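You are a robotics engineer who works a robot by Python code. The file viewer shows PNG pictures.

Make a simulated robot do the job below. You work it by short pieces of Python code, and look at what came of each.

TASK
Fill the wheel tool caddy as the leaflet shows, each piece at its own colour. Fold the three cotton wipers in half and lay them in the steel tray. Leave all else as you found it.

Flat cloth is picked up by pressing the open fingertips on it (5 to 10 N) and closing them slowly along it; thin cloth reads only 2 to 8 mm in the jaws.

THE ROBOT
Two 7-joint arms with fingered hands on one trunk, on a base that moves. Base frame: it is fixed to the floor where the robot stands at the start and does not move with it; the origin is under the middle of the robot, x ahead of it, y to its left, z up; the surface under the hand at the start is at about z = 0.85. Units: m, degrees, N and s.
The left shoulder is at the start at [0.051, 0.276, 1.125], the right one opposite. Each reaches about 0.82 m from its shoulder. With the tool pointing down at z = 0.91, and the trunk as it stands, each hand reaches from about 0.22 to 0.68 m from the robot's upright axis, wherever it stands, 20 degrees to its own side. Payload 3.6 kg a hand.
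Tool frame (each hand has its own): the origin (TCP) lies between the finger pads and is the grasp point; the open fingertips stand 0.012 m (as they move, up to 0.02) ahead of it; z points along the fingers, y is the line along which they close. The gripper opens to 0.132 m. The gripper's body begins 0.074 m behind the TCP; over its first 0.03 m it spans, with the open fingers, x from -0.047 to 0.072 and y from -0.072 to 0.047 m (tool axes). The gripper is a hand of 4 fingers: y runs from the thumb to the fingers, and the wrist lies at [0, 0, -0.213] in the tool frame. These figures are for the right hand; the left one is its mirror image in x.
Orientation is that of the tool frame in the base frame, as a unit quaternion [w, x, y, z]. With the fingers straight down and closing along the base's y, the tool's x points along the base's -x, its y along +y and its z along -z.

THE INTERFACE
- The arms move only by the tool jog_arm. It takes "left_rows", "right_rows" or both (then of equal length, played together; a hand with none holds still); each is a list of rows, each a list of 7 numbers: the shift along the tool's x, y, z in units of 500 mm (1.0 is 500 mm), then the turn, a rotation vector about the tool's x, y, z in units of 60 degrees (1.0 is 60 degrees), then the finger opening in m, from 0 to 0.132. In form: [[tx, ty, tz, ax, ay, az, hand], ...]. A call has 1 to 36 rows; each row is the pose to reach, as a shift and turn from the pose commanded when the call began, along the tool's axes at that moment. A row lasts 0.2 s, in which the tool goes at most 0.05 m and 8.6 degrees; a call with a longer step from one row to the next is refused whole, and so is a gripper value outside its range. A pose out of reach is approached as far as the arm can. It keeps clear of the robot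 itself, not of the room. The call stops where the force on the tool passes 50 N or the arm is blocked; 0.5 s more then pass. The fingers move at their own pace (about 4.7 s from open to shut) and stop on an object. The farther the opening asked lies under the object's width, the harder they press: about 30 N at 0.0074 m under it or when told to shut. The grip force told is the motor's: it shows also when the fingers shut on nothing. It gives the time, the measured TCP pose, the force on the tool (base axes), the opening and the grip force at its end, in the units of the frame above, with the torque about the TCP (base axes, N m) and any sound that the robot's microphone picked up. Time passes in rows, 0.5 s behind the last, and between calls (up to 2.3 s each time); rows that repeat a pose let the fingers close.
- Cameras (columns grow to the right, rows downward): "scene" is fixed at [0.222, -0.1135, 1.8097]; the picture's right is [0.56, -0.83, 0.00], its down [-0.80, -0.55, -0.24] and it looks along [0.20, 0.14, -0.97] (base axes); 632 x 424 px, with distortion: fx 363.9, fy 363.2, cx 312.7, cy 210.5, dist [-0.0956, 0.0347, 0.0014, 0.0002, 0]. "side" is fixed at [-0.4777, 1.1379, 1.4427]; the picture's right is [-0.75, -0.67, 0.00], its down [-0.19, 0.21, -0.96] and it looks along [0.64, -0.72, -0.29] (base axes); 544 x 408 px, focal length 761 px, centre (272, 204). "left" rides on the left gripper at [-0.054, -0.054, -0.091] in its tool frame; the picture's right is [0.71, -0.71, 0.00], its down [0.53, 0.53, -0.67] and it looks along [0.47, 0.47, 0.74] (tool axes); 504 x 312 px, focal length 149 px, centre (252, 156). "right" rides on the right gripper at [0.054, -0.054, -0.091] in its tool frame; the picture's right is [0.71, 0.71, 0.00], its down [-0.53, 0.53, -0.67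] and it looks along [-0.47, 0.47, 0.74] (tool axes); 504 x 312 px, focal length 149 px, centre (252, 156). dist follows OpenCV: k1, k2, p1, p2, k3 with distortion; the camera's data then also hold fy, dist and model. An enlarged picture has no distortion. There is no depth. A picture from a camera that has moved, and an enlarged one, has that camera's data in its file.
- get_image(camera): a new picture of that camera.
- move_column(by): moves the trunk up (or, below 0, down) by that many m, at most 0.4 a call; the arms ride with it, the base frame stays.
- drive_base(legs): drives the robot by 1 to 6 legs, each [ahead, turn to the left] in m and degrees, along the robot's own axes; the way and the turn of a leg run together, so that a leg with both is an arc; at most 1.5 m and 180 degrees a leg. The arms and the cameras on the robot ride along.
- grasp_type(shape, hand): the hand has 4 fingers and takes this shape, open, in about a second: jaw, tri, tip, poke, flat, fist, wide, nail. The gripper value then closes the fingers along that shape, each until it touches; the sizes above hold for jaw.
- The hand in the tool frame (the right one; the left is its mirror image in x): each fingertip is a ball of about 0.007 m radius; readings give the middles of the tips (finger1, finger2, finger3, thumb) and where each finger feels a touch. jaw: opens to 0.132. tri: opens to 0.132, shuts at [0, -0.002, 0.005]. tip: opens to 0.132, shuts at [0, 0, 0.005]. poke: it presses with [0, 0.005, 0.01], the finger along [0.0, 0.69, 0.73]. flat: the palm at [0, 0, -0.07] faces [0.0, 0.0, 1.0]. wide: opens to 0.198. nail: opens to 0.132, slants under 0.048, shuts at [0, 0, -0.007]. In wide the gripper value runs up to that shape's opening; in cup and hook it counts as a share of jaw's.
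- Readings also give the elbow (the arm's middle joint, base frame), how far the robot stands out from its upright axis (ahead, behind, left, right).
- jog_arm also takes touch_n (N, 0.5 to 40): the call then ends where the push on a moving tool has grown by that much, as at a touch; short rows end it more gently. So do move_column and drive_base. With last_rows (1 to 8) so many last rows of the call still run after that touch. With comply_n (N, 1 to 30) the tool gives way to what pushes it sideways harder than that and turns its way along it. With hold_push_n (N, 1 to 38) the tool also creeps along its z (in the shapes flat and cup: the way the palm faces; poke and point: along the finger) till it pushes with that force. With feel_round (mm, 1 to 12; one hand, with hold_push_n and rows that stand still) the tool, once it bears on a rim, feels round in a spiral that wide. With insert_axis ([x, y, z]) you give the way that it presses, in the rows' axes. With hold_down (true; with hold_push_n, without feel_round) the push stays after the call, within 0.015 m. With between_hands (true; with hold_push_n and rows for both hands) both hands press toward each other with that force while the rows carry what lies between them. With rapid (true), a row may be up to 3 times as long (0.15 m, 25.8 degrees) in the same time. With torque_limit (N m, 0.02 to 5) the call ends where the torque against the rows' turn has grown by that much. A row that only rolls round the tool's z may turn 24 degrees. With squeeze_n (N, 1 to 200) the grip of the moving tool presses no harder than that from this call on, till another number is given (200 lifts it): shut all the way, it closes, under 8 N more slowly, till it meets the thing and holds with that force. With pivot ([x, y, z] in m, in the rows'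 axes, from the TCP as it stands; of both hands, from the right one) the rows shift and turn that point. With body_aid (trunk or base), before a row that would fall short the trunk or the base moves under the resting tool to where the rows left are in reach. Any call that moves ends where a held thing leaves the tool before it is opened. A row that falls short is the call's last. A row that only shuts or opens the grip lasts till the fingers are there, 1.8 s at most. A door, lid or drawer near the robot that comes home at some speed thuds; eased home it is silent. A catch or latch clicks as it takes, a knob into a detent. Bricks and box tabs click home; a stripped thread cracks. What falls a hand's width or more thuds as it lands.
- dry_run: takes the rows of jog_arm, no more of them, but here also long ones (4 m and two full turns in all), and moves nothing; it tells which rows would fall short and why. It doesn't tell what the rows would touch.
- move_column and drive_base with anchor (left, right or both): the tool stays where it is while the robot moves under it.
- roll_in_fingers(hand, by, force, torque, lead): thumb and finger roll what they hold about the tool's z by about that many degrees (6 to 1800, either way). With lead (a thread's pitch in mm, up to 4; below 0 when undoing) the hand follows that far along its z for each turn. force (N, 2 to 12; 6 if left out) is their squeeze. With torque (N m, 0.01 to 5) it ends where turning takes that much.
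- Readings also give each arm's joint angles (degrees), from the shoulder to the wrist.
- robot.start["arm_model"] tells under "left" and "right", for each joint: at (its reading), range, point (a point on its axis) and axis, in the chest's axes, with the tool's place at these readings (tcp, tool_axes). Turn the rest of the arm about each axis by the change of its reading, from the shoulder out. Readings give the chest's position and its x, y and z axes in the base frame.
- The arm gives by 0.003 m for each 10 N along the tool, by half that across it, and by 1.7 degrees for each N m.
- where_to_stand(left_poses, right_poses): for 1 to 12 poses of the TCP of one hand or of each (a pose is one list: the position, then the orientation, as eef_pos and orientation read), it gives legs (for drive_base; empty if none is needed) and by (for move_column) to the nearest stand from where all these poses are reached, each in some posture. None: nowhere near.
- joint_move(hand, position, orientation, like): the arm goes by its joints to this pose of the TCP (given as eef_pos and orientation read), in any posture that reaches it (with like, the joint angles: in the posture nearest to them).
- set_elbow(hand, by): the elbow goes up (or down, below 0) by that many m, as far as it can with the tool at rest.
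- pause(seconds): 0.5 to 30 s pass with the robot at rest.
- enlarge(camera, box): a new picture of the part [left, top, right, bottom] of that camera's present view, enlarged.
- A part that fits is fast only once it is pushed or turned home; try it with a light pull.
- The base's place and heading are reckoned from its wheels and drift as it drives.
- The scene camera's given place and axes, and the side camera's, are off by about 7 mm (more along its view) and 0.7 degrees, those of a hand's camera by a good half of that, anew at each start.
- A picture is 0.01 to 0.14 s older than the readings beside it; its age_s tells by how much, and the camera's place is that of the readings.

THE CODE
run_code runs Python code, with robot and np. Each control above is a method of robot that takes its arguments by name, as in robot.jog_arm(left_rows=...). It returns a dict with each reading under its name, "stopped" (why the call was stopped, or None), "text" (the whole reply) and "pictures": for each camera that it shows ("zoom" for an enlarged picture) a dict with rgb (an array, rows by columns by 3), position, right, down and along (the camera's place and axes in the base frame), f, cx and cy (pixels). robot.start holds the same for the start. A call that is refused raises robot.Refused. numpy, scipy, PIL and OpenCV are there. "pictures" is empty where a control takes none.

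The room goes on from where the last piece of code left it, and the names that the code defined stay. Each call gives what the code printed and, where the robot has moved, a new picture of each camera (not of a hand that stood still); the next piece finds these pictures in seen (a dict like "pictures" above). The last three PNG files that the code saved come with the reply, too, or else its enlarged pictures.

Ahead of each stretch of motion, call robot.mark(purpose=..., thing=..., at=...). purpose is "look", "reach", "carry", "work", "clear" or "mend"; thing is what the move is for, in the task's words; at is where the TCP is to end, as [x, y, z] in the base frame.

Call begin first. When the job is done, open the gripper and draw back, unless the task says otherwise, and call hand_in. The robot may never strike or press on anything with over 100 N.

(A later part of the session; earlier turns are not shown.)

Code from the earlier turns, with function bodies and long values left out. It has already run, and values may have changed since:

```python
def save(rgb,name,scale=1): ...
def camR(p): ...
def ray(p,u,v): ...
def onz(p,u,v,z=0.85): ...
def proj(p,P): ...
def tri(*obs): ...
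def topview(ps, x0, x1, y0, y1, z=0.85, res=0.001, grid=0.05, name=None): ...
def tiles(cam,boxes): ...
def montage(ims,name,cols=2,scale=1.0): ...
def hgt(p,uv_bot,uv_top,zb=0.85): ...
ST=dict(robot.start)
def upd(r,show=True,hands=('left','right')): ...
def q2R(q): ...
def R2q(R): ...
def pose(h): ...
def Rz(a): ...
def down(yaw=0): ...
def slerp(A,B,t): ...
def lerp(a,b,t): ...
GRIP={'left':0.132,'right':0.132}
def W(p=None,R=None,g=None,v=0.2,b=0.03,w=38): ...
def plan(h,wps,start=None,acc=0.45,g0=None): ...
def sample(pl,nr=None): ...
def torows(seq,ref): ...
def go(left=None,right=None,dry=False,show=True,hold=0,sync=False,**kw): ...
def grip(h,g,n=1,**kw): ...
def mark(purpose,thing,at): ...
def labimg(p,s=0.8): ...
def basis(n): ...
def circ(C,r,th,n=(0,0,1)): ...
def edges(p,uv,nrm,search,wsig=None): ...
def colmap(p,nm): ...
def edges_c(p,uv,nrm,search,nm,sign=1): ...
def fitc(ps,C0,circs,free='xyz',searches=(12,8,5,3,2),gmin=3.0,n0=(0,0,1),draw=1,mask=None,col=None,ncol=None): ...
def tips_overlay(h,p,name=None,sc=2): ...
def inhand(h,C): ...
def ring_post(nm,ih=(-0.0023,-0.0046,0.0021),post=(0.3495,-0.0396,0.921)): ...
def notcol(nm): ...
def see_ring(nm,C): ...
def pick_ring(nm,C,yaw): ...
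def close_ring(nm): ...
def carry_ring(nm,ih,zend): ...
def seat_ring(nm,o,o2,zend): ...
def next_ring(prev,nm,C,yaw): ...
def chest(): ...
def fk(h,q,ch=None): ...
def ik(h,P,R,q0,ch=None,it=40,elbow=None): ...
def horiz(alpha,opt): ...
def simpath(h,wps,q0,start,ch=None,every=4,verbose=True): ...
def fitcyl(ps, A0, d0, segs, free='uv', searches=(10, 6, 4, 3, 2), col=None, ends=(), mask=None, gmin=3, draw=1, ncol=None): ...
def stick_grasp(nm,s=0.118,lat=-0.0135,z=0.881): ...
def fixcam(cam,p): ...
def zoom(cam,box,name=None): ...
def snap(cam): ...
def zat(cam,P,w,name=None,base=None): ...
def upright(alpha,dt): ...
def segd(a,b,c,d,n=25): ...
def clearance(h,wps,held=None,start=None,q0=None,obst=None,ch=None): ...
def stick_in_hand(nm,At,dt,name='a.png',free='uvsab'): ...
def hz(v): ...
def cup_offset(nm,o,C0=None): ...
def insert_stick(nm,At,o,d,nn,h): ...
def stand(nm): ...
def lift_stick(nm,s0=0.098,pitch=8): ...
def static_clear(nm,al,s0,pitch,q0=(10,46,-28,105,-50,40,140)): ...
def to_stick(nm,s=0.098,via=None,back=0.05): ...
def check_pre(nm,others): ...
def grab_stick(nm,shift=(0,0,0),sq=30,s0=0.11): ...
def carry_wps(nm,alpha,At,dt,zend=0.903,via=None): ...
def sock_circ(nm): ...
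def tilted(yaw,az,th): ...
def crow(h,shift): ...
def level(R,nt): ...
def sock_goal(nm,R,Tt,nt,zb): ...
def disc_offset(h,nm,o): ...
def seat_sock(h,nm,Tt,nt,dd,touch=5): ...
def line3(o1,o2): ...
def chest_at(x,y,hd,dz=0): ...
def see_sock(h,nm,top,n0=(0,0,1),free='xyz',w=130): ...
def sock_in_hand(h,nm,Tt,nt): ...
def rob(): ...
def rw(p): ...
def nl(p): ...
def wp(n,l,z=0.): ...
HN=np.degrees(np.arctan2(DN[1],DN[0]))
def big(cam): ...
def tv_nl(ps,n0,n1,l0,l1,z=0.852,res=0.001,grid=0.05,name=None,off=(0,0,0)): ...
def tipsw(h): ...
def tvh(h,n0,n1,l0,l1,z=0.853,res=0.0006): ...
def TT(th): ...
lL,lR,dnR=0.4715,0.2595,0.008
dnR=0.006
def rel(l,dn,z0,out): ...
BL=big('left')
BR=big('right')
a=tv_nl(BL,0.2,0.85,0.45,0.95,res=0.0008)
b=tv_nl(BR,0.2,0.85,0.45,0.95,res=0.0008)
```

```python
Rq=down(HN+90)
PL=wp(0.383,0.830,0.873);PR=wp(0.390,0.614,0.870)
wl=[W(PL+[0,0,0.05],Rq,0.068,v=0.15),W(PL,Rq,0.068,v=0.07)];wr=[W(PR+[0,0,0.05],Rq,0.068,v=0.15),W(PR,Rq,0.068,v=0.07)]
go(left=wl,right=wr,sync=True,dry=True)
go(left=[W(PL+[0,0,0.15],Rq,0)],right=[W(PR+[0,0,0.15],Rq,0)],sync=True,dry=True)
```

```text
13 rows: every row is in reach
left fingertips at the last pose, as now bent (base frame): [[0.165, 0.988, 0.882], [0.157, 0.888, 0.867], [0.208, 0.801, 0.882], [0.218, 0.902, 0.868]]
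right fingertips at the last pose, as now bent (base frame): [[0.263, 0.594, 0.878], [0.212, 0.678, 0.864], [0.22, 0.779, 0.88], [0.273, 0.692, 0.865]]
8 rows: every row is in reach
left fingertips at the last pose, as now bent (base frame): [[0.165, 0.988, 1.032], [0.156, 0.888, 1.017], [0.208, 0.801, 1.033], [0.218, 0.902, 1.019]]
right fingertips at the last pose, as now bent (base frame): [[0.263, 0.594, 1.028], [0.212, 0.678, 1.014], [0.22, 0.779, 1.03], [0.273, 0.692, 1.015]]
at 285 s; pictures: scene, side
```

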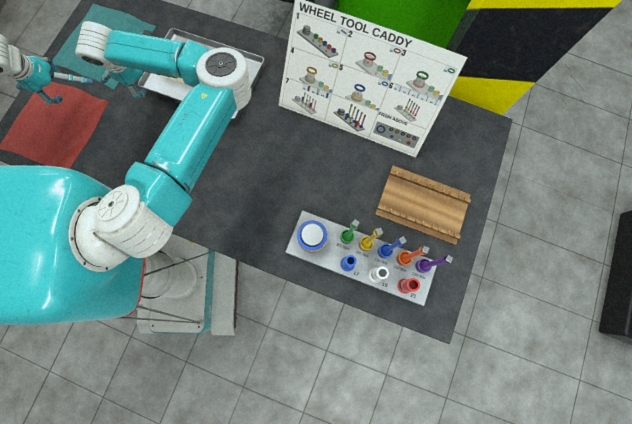

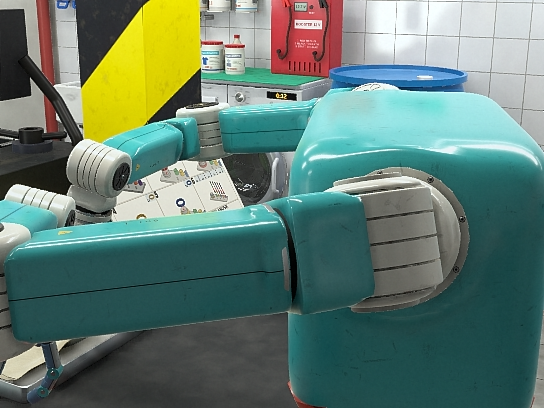

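```python
go(left=wl,right=wr,sync=True)
a=tvh('left',0.22,0.56,0.57,0.94);b=tvh('right',0.22,0.56,0.52,0.89)
montage([a,b],'a.png',2,1.0)
```

```text
t=287.7 stopped=None
 left p=[0.1868 0.895  0.873 ] q=[ 0.001  0.783 -0.623  0.   ] F=[-0.6, -0.1, 0.5] T=[-0.01, -0.09, 0.0] w=0.0670 g=0.0
 right p=[0.2417 0.6853 0.8707] q=[ 0.     0.784 -0.621  0.001] F=[-0.1, -0.3, -0.2] T=[0.03, -0.01, 0.0] w=0.0670 g=0.1
 extra {"left joints allow a turn about the tool's z of": [200.0, -140.0], "right joints allow a turn about the tool's z of": [70.0, -270.0]}
at 288 s; pictures: scene, right, left, side, a.png
```

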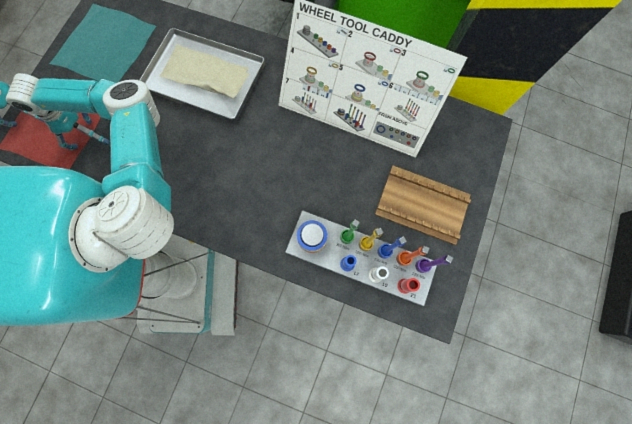

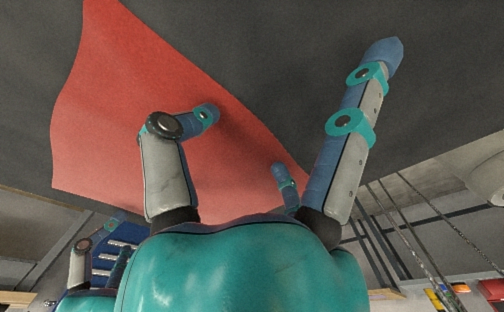

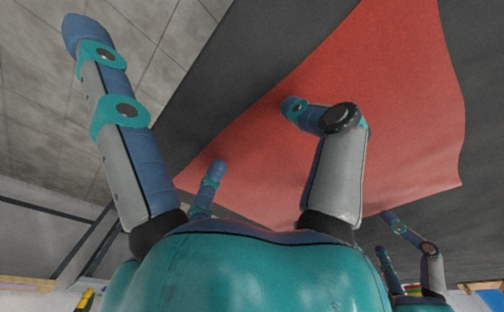

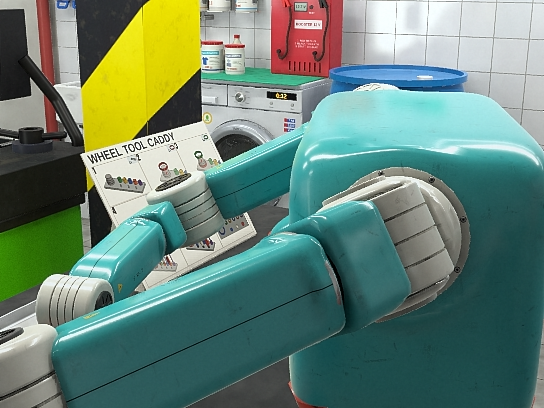

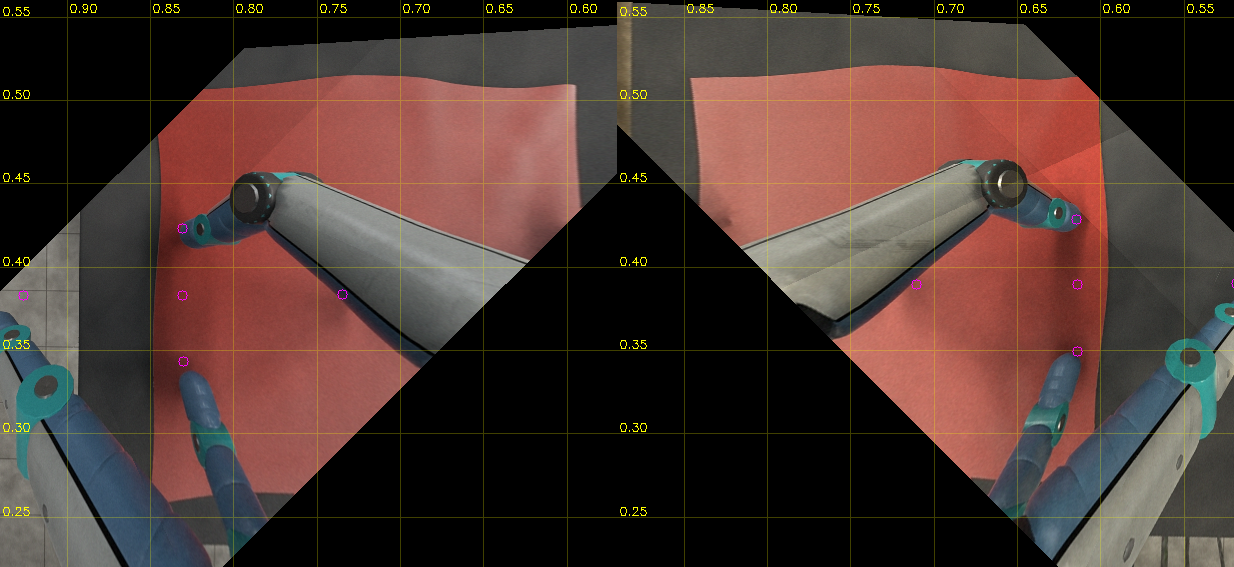

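```python
mark('work','red cotton wiper',wp(0.383,0.830,0.865))
dn=0.005/0.5
rows=[[0,0,dn,0,0,0,0.068]]*5+[[0,0,dn,0,0,0,0.0]]*4
r=upd(robot.jog_arm(left_rows=rows,right_rows=rows,hold_push_n=8,squeeze_n=7));GRIP['left']=GRIP['right']=0.0
print(ST['left_fingertips'],ST['right_fingertips'])
def pinchpics(n0,n1,lL_,lR_):
    z1=zoom('left',[180,80,340,180]);z2=zoom('right',[164,80,324,180]);montage([z1['rgb'],z2['rgb']],'a.png',2,1.4)
    a=tvh('left',n0,n1,lL_-0.26,lL_+0.11);b=tvh('right',n0,n1,lR_-0.1,lR_+0.27)
    montage([a,b],'b.png',2,1.0)
pinchpics(0.22,0.56,0.83,0.62)
```

```text
t=290.6 stopped=None
 left p=[0.1877 0.8941 0.8646] q=[-0.002  0.783 -0.623  0.003] F=[-1.8, -0.1, 9.3] T=[0.07, 0.0, -0.02] w=0.0419 g=0.0
 right p=[0.2439 0.6858 0.8607] q=[-0.005  0.782 -0.624  0.002] F=[3.3, 1.1, 5.2] T=[0.05, -0.18, 0.01] w=0.0434 g=6.9
 extra {'left_mean force': [0.37, 0.57, 6.94], 'right_mean force': [1.8, -0.87, 7.12], "left joints allow a turn about the tool's z of": [200.0, -140.0], "right joints allow a turn about the tool's z of": [70.0, -270.0]}
[[-0.0948, -0.0001, -0.0074], [-0.0003, 0.0206, 0.0042], [0.0952, 0.0003, -0.0082], [0.0006, -0.0288, 0.0037]] [[0.0813, -0.0001, 0.0023], [-0.0001, 0.0191, 0.0019], [-0.0814, 0.0001, 0.001], [-0.0003, -0.0252, 0.0036]]
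at 291 s; pictures: scene, right, left, side, a.png, b.png
```

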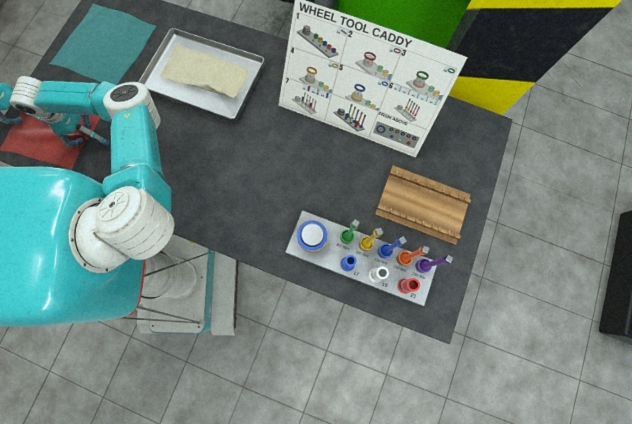

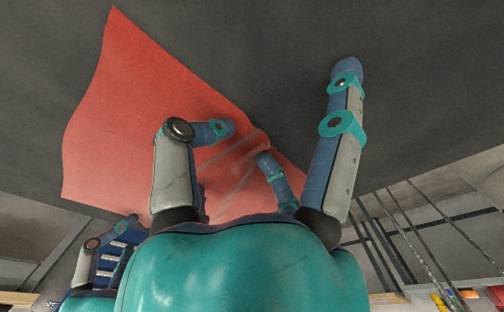

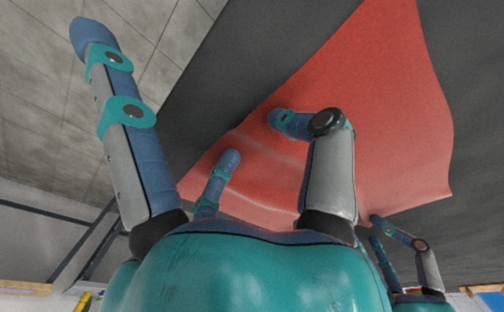

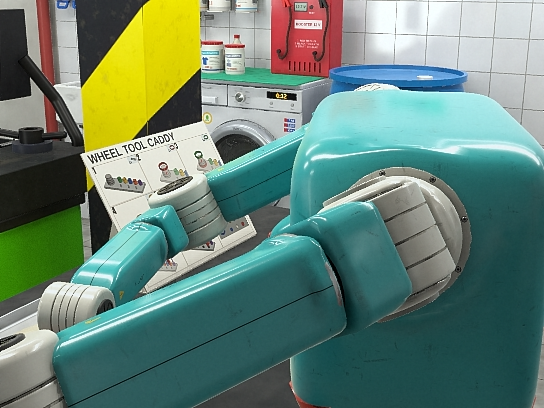

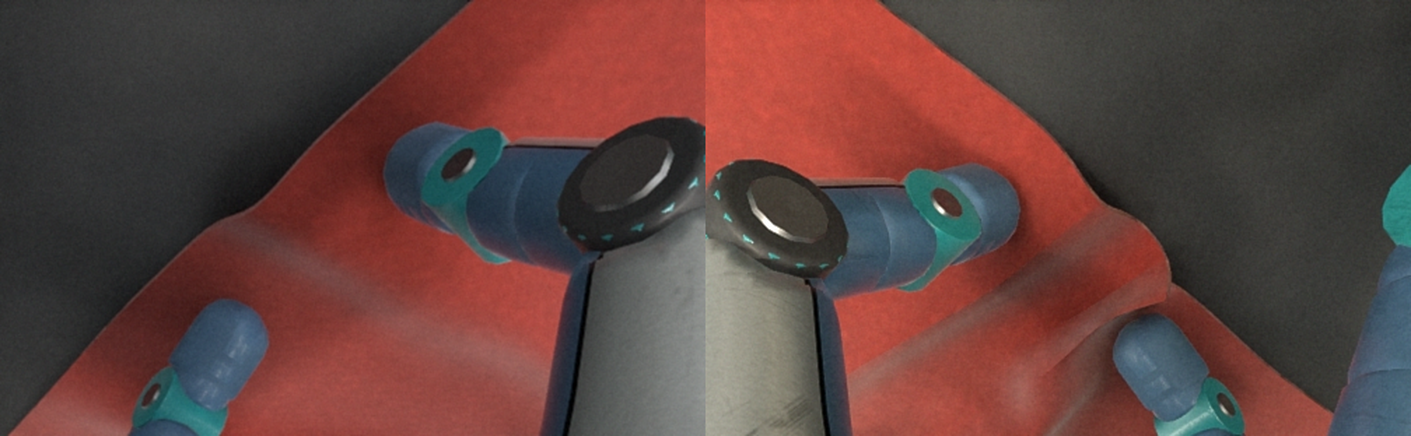

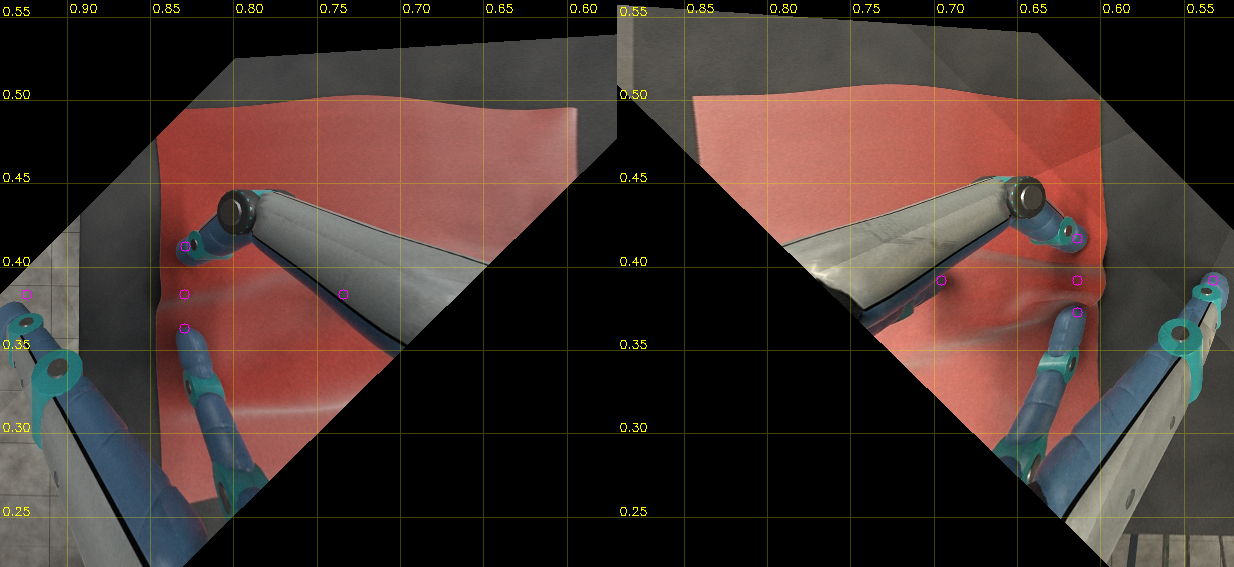

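```python
rows=[[0,0,0,0,0,0,0.0]]*8
r=upd(robot.jog_arm(left_rows=rows,right_rows=rows,hold_push_n=6,squeeze_n=7.5))
print(ST['left_fingertips'],ST['right_fingertips'])
pinchpics(0.22,0.56,0.83,0.62)
```

```text
t=292.0 stopped=stopped in row 5 (left hand): the held thing left the tool; the commanded pose is now the measured one
 left p=[0.1885 0.8939 0.8652] q=[-0.001  0.783 -0.623  0.002] F=[-0.4, 0.6, 5.2] T=[0.03, -0.1, 0.02] w=0.0230 g=0.0
 right p=[0.2441 0.6857 0.8604] q=[-0.003  0.782 -0.624  0.003] F=[0.0, 0.0, 0.3] T=[-0.01, 0.0, 0.01] w=0.0236 g=7.5
 extra {'left_mean force': [-1.39, -0.46, 6.39], 'right_mean force': [3.6, 0.64, 5.42], 'right_touch': [[0.0755, 0.0003, 0.0093], None, None, None], "left joints allow a turn about the tool's z of": [200.0, -140.0], "right joints allow a turn about the tool's z of": [70.0, -270.0], 'stopped in row 5 (left hand)': 'the held thing left the tool; the commanded pose is now the measured one'}
[[-0.0958, 0.0, -0.0094], [0.0001, 0.0109, 0.0049], [0.0966, -0.0001, -0.0095], [0.0001, -0.0222, 0.0051]] [[0.0755, -0.0003, 0.0038], [-0.0001, 0.009, 0.0012], [-0.0758, 0.0004, 0.0039], [0.0, -0.0122, 0.002]]
at 293 s; pictures: scene, right, left, side, a.png, b.png
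```

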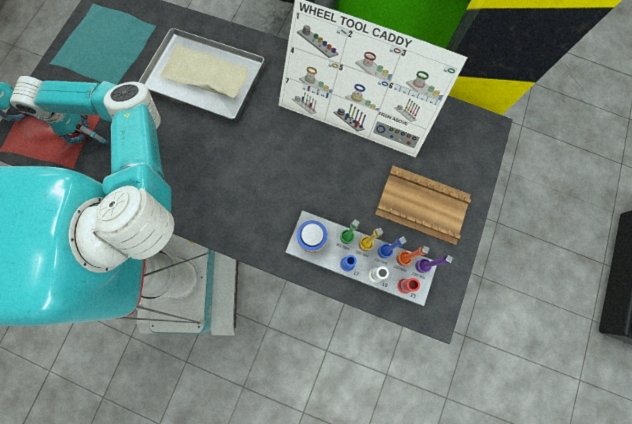

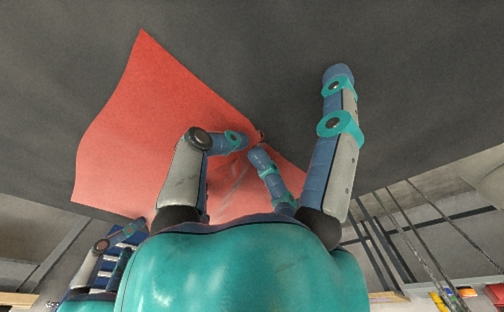

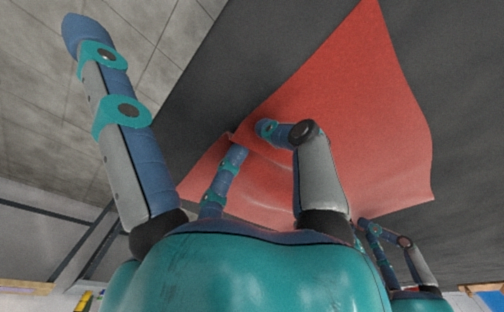

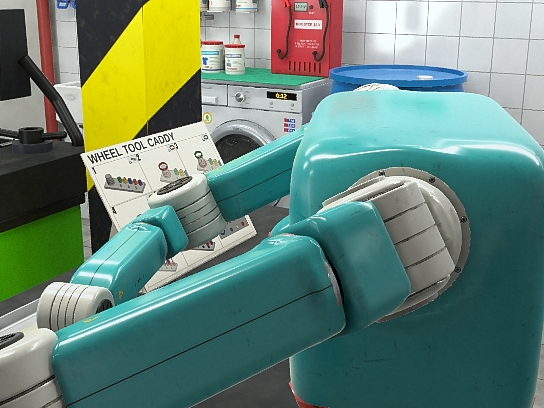

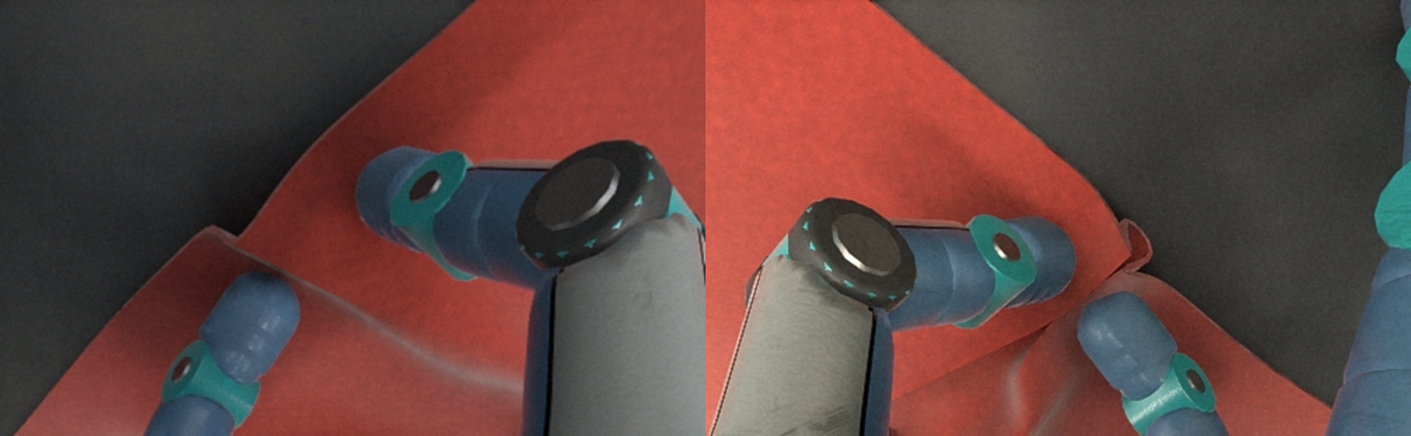

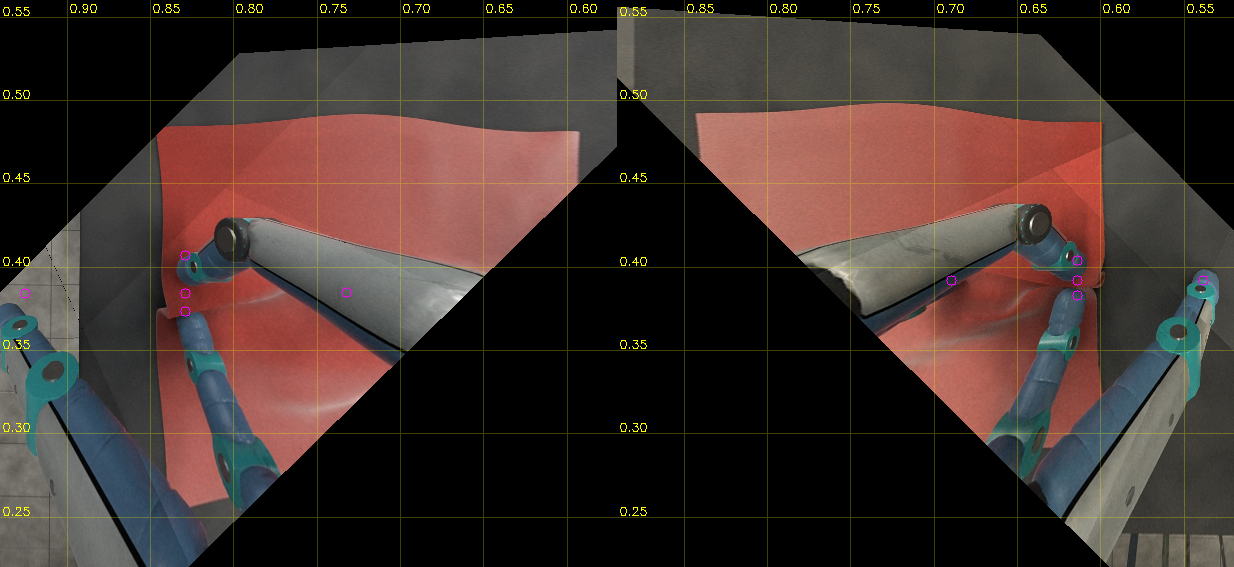

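```python
pinchpics(0.22,0.56,0.83,0.62)
print(nl(pose('left')[0]),nl(pose('right')[0]))
```

```text
[0.3842 0.8288] [0.3917 0.6135]
at 293 s; pictures: a.png, b.png
```

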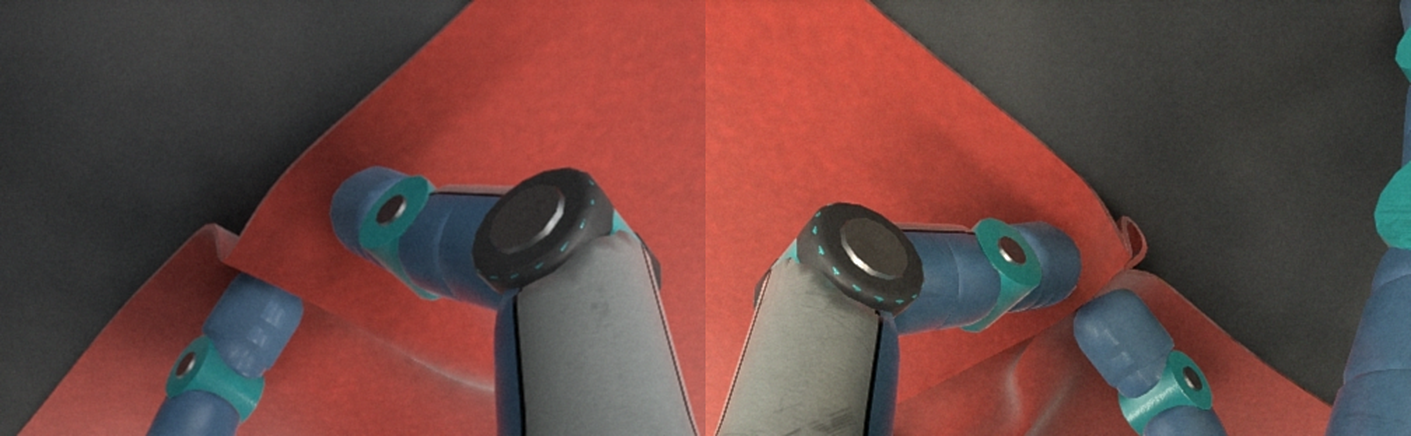

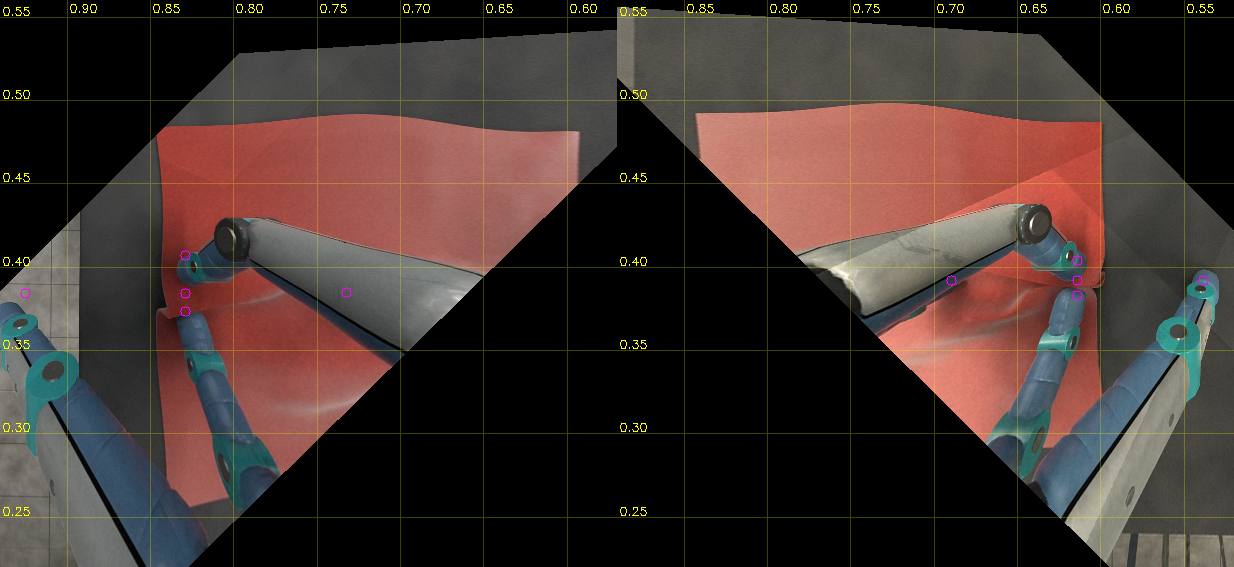

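```python
PL=wp(0.372,0.827,0.872)
mark('mend','red cotton wiper',PL)
Rq1=tilted(HN+90,HN,1.0)
go(left=[W(wp(0.383,0.828,0.873),Rq1,0.04,v=0.02,b=0.002),W(PL+[0,0,0.001],Rq1,0.04,v=0.012)],hold=1)
print(ST['left_fingertips'])
zoom('left',[180,80,340,180],'c.png')
```

```text
t=294.4 stopped=None
 left p=[0.1769 0.8896 0.8715] q=[-0.006  0.783 -0.623  0.004] F=[-0.3, -0.4, 0.5] T=[0.05, -0.05, 0.0] w=0.0401 g=0.0
 extra {"left joints allow a turn about the tool's z of": [200.0, -140.0]}
[[-0.0958, 0.0, -0.0094], [0.0001, 0.0275, 0.005], [0.0966, -0.0001, -0.0095], [-0.0004, -0.0264, 0.0051]]
at 294 s; pictures: scene, right, left, side, c.png
```

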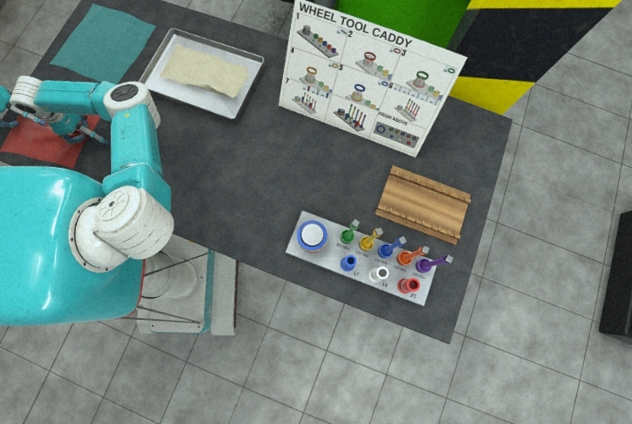

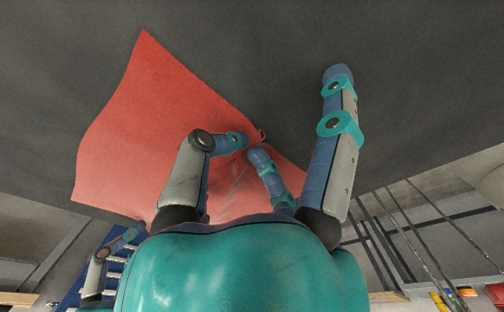

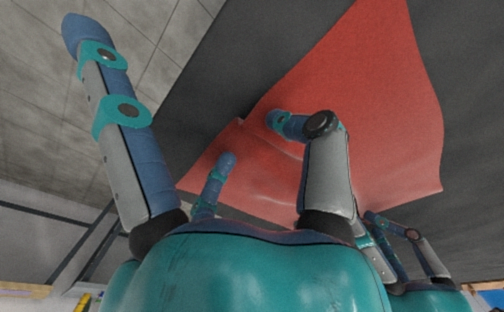

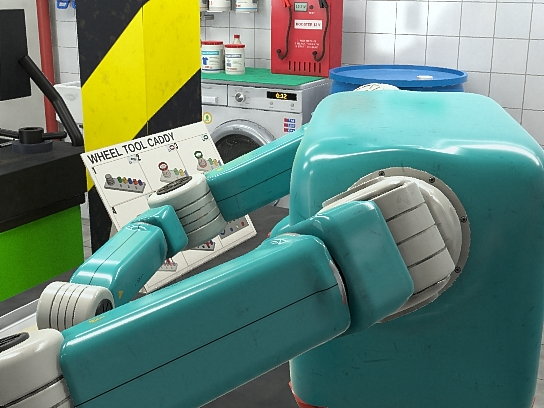

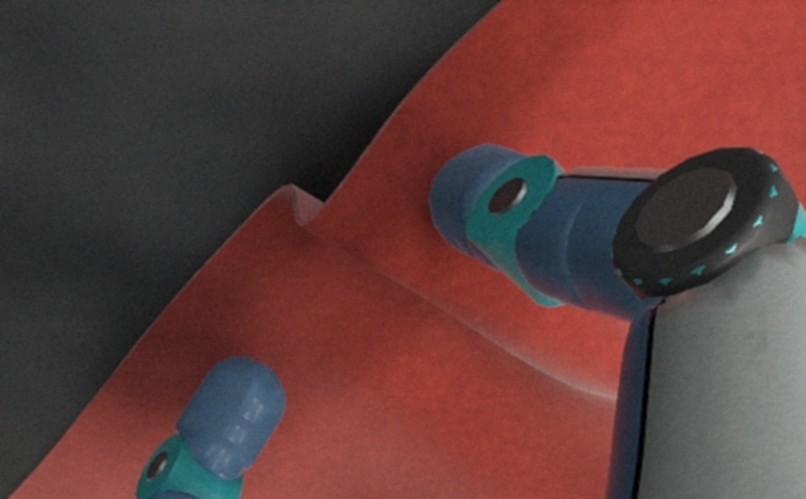

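```python
def gap(h):
    t=np.array(ST[h+'_fingertips']);return t[1][1]-t[3][1]
dn=0.005/0.5
rows=[[0,0,dn,0,0,0,0.04]]*4+[[0,0,dn,0,0,0,0.0]]*6
r=upd(robot.jog_arm(left_rows=rows,hold_push_n=6,squeeze_n=7.5),True,('left',));GRIP['left']=0.0;print(ST['left_fingertips'])
if gap('left')>0.015:
    r=upd(robot.jog_arm(left_rows=[[0,0,0,0,0,0,0.0]]*4,hold_push_n=5),True,('left',));print(ST['left_fingertips'])
print(ST['right_fingertips'],ST['right_width'])
pinchpics(0.22,0.56,0.83,0.62)
```

```text
t=297.3 stopped=stopped in row 7 (left hand): the held thing left the tool; the commanded pose is now the measured one
 left p=[0.1774 0.89   0.8652] q=[-0.008  0.782 -0.623  0.006] F=[-0.3, -0.1, 5.1] T=[0.02, -0.02, -0.01] w=0.0112 g=0.0
 extra {'left_mean force': [-0.71, -0.12, 5.65], 'right_mean force': [0.02, 0.04, 2.34], "left joints allow a turn about the tool's z of": [200.0, -140.0], 'stopped in row 7 (left hand)': 'the held thing left the tool; the commanded pose is now the measured one'}
[[-0.0929, 0.0005, -0.0062], [-0.0001, 0.0146, 0.0043], [0.094, 0.0, -0.0073], [0.0, -0.0072, 0.0039]]
t=298.6 stopped=None
 left p=[0.1779 0.8896 0.8657] q=[-0.008  0.782 -0.623  0.006] F=[0.1, -0.2, 4.0] T=[0.03, -0.03, -0.01] w=0.0000 g=7.4
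 extra {'left_mean force': [-0.75, -0.49, 5.86], 'right_mean force': [0.83, 0.51, 2.16], "left joints allow a turn about the tool's z of": [200.0, -140.0]}
[[-0.0891, -0.0003, -0.003], [-0.0001, 0.0058, 0.0053], [0.0883, -0.0001, -0.0041], [-0.0002, -0.0015, 0.0033]]
[[0.0755, -0.0003, 0.0038], [0.0002, 0.0074, 0.0021], [-0.0758, 0.0004, 0.0039], [0.0, -0.0089, 0.0031]] 0.0122
at 299 s; pictures: scene, left, side, a.png, b.png
```

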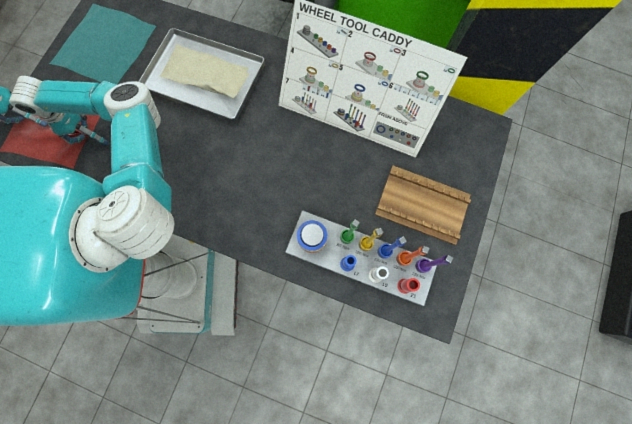

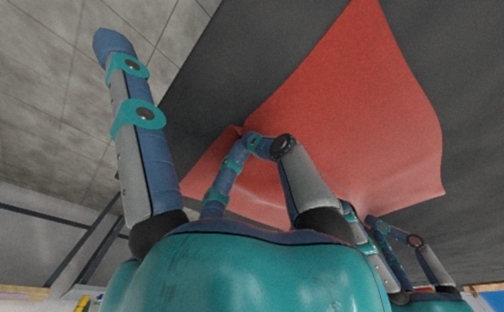

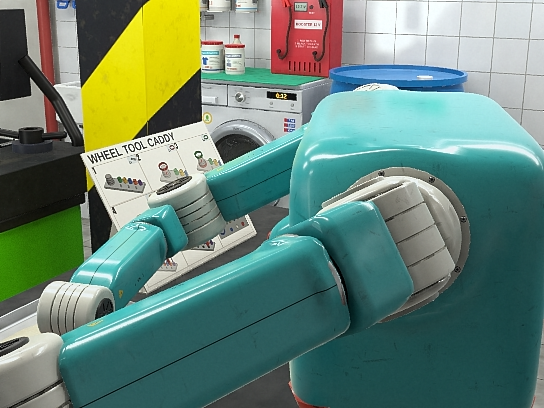

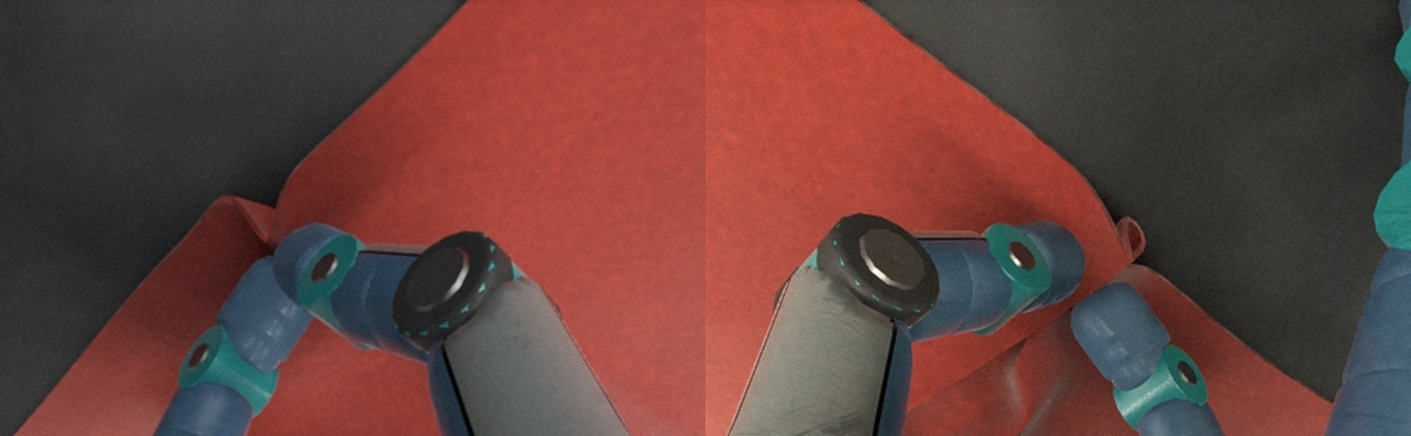

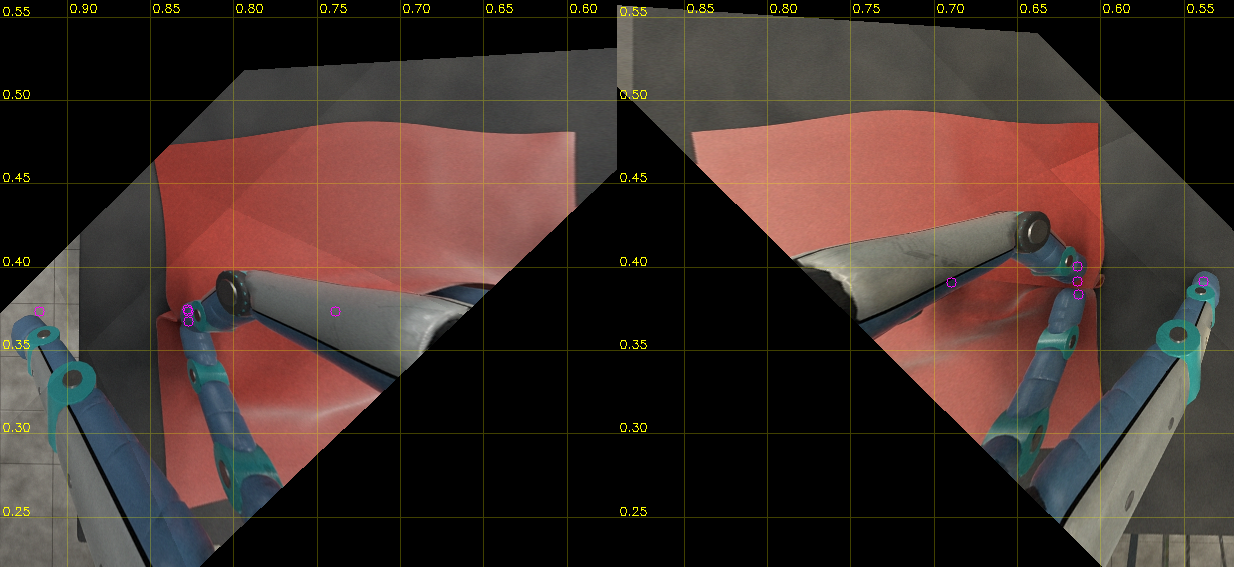

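```python
mark('work','red cotton wiper',wp(0.38,0.827,1.02))
L0=pose('left')[0];R0=pose('right')[0]
go(left=[W([L0[0],L0[1],0.895],Rq,0.0,v=0.03)],right=[W([R0[0],R0[1],0.89],Rq,0.0,v=0.03)],sync=True)
print(ST['left_fingertips'],ST['right_fingertips'])
pinchpics(0.22,0.56,0.83,0.62)
```

```text
t=300.3 stopped=None
 left p=[0.1767 0.8897 0.8937] q=[ 0.001  0.782 -0.623 -0.002] F=[-0.3, -0.3, 0.3] T=[0.03, -0.04, 0.0] w=0.0000 g=2.4
 right p=[0.2441 0.6857 0.8894] q=[ 0.002  0.781 -0.624  0.   ] F=[0.0, -0.1, -0.4] T=[0.02, 0.01, 0.0] w=0.0117 g=7.9
 extra {"left joints allow a turn about the tool's z of": [200.0, -140.0], "right joints allow a turn about the tool's z of": [70.0, -270.0]}
[[-0.0853, -0.0005, 0.0001], [-0.0006, 0.0067, 0.0051], [0.0798, -0.0001, 0.0021], [0.0005, -0.0026, 0.0051]] [[0.0755, -0.0003, 0.0038], [0.0002, 0.0074, 0.0021], [-0.0758, 0.0004, 0.0039], [0.0004, -0.0082, 0.0024]]
at 300 s; pictures: scene, right, left, side, a.png, b.png
```

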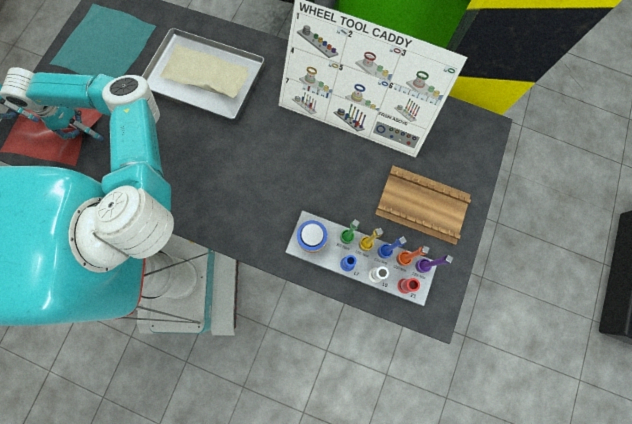

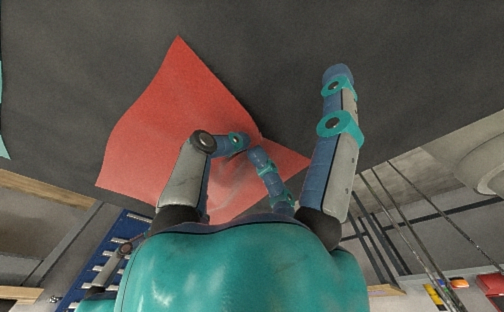

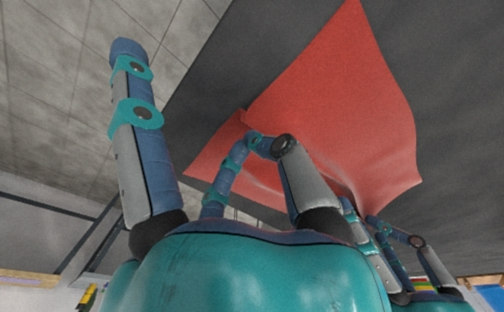

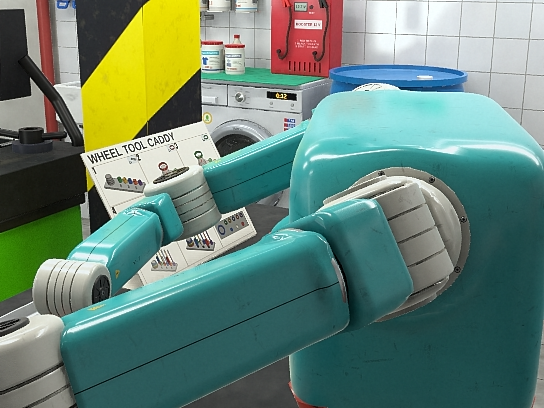

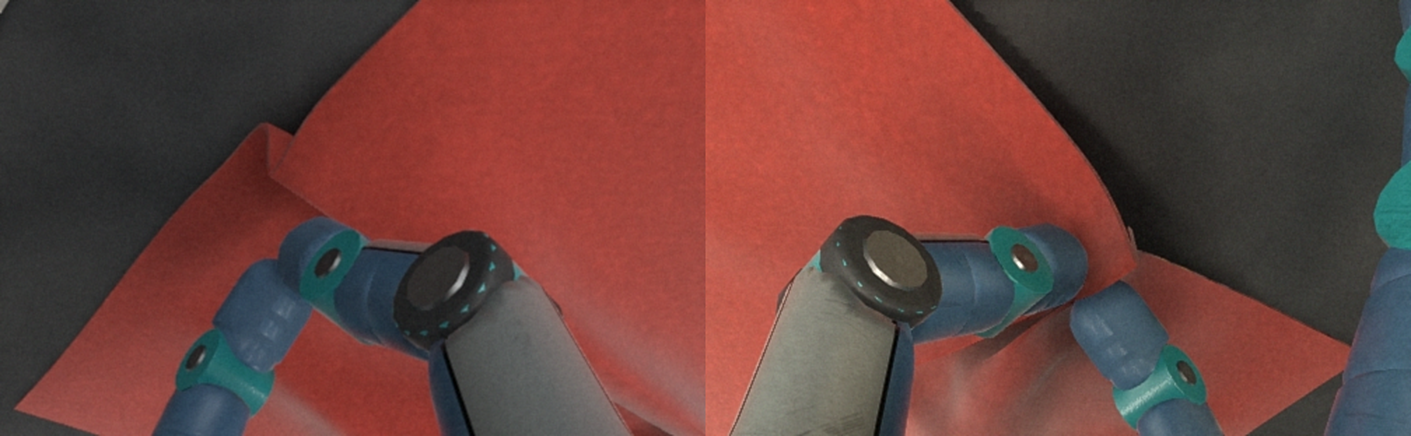

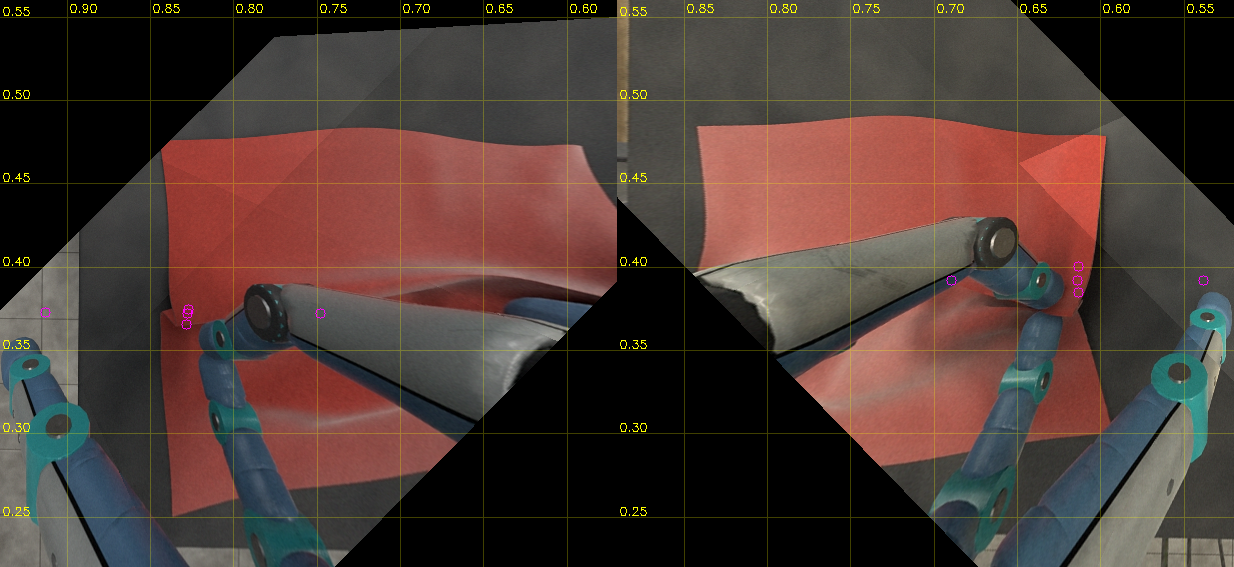

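```python
PL=wp(0.375,0.824,0.873)
mark('mend','red cotton wiper',PL)
Rq1=tilted(HN+90,HN,2.2)
go(left=[W(wp(0.374,0.825,0.889),Rq1,0.048,v=0.004,b=0.001),W(PL,Rq1,0.048,v=0.04)])
print(ST['left_fingertips'])
zoom('left',[180,80,340,180],'c.png')
```

```text
t=303.5 stopped=None
 left p=[0.1809 0.8871 0.8734] q=[-0.014  0.782 -0.622  0.012] F=[-0.4, -0.3, 0.3] T=[0.03, -0.06, 0.0] w=0.0481 g=0.0
 extra {"left joints allow a turn about the tool's z of": [200.0, -140.0]}
[[-0.0922, 0.0002, -0.0062], [-0.0003, 0.0305, 0.0048], [0.0933, 0.0002, -0.0068], [0.0001, -0.0299, 0.0046]]
at 304 s; pictures: scene, left, side, c.png
```

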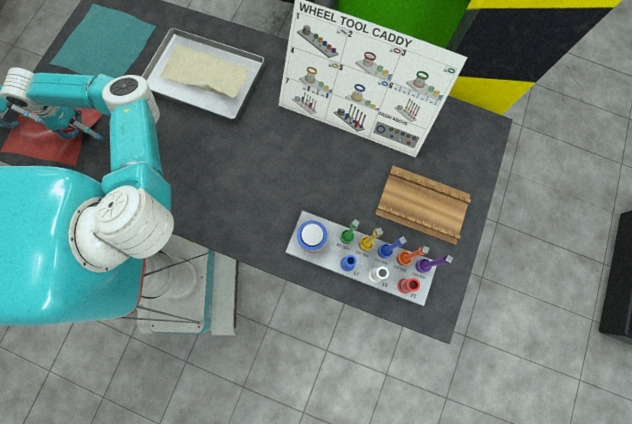

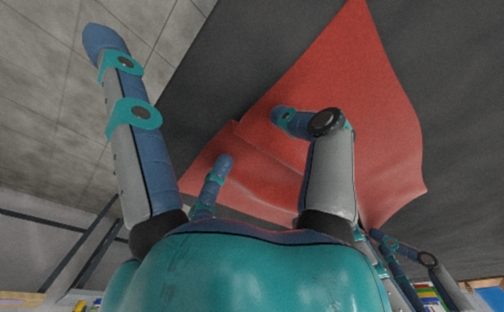

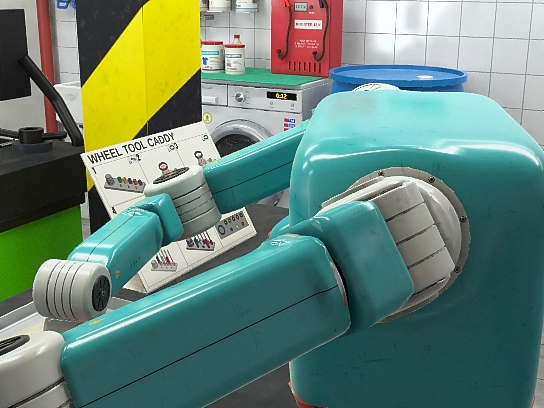

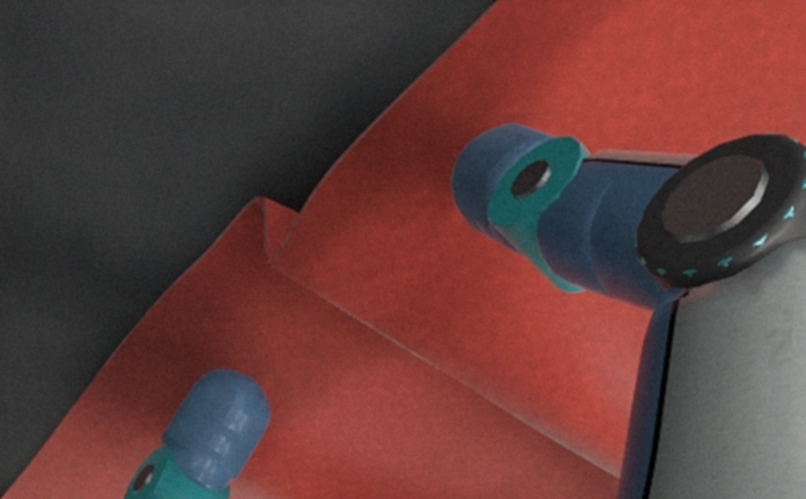

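```python
dn=0.006/0.5
rows=[[0,0,dn,0,0,0,0.048]]*5+[[0,0,dn,0,0,0,0.0]]*5
r=upd(robot.jog_arm(left_rows=rows,hold_push_n=9,squeeze_n=7),True,('left',));GRIP['left']=0.0;print(ST['left_fingertips'])
pinchpics(0.22,0.56,0.83,0.62)
```

```text
t=307.8 stopped=None
 left p=[0.1815 0.8866 0.8637] q=[-0.014  0.782 -0.622  0.012] F=[-2.2, -1.7, 9.1] T=[0.04, 0.03, 0.03] w=0.0176 g=7.1
 extra {'left_mean force': [-1.87, -0.45, 8.48], 'right_mean force': [0.26, -0.15, -0.3], "left joints allow a turn about the tool's z of": [200.0, -140.0]}
[[-0.081, -0.0002, 0.0021], [0.0005, 0.021, 0.0015], [0.0766, 0.0, 0.0041], [-0.001, 0.0021, 0.0018]]
at 308 s; pictures: scene, left, side, a.png, b.png
```

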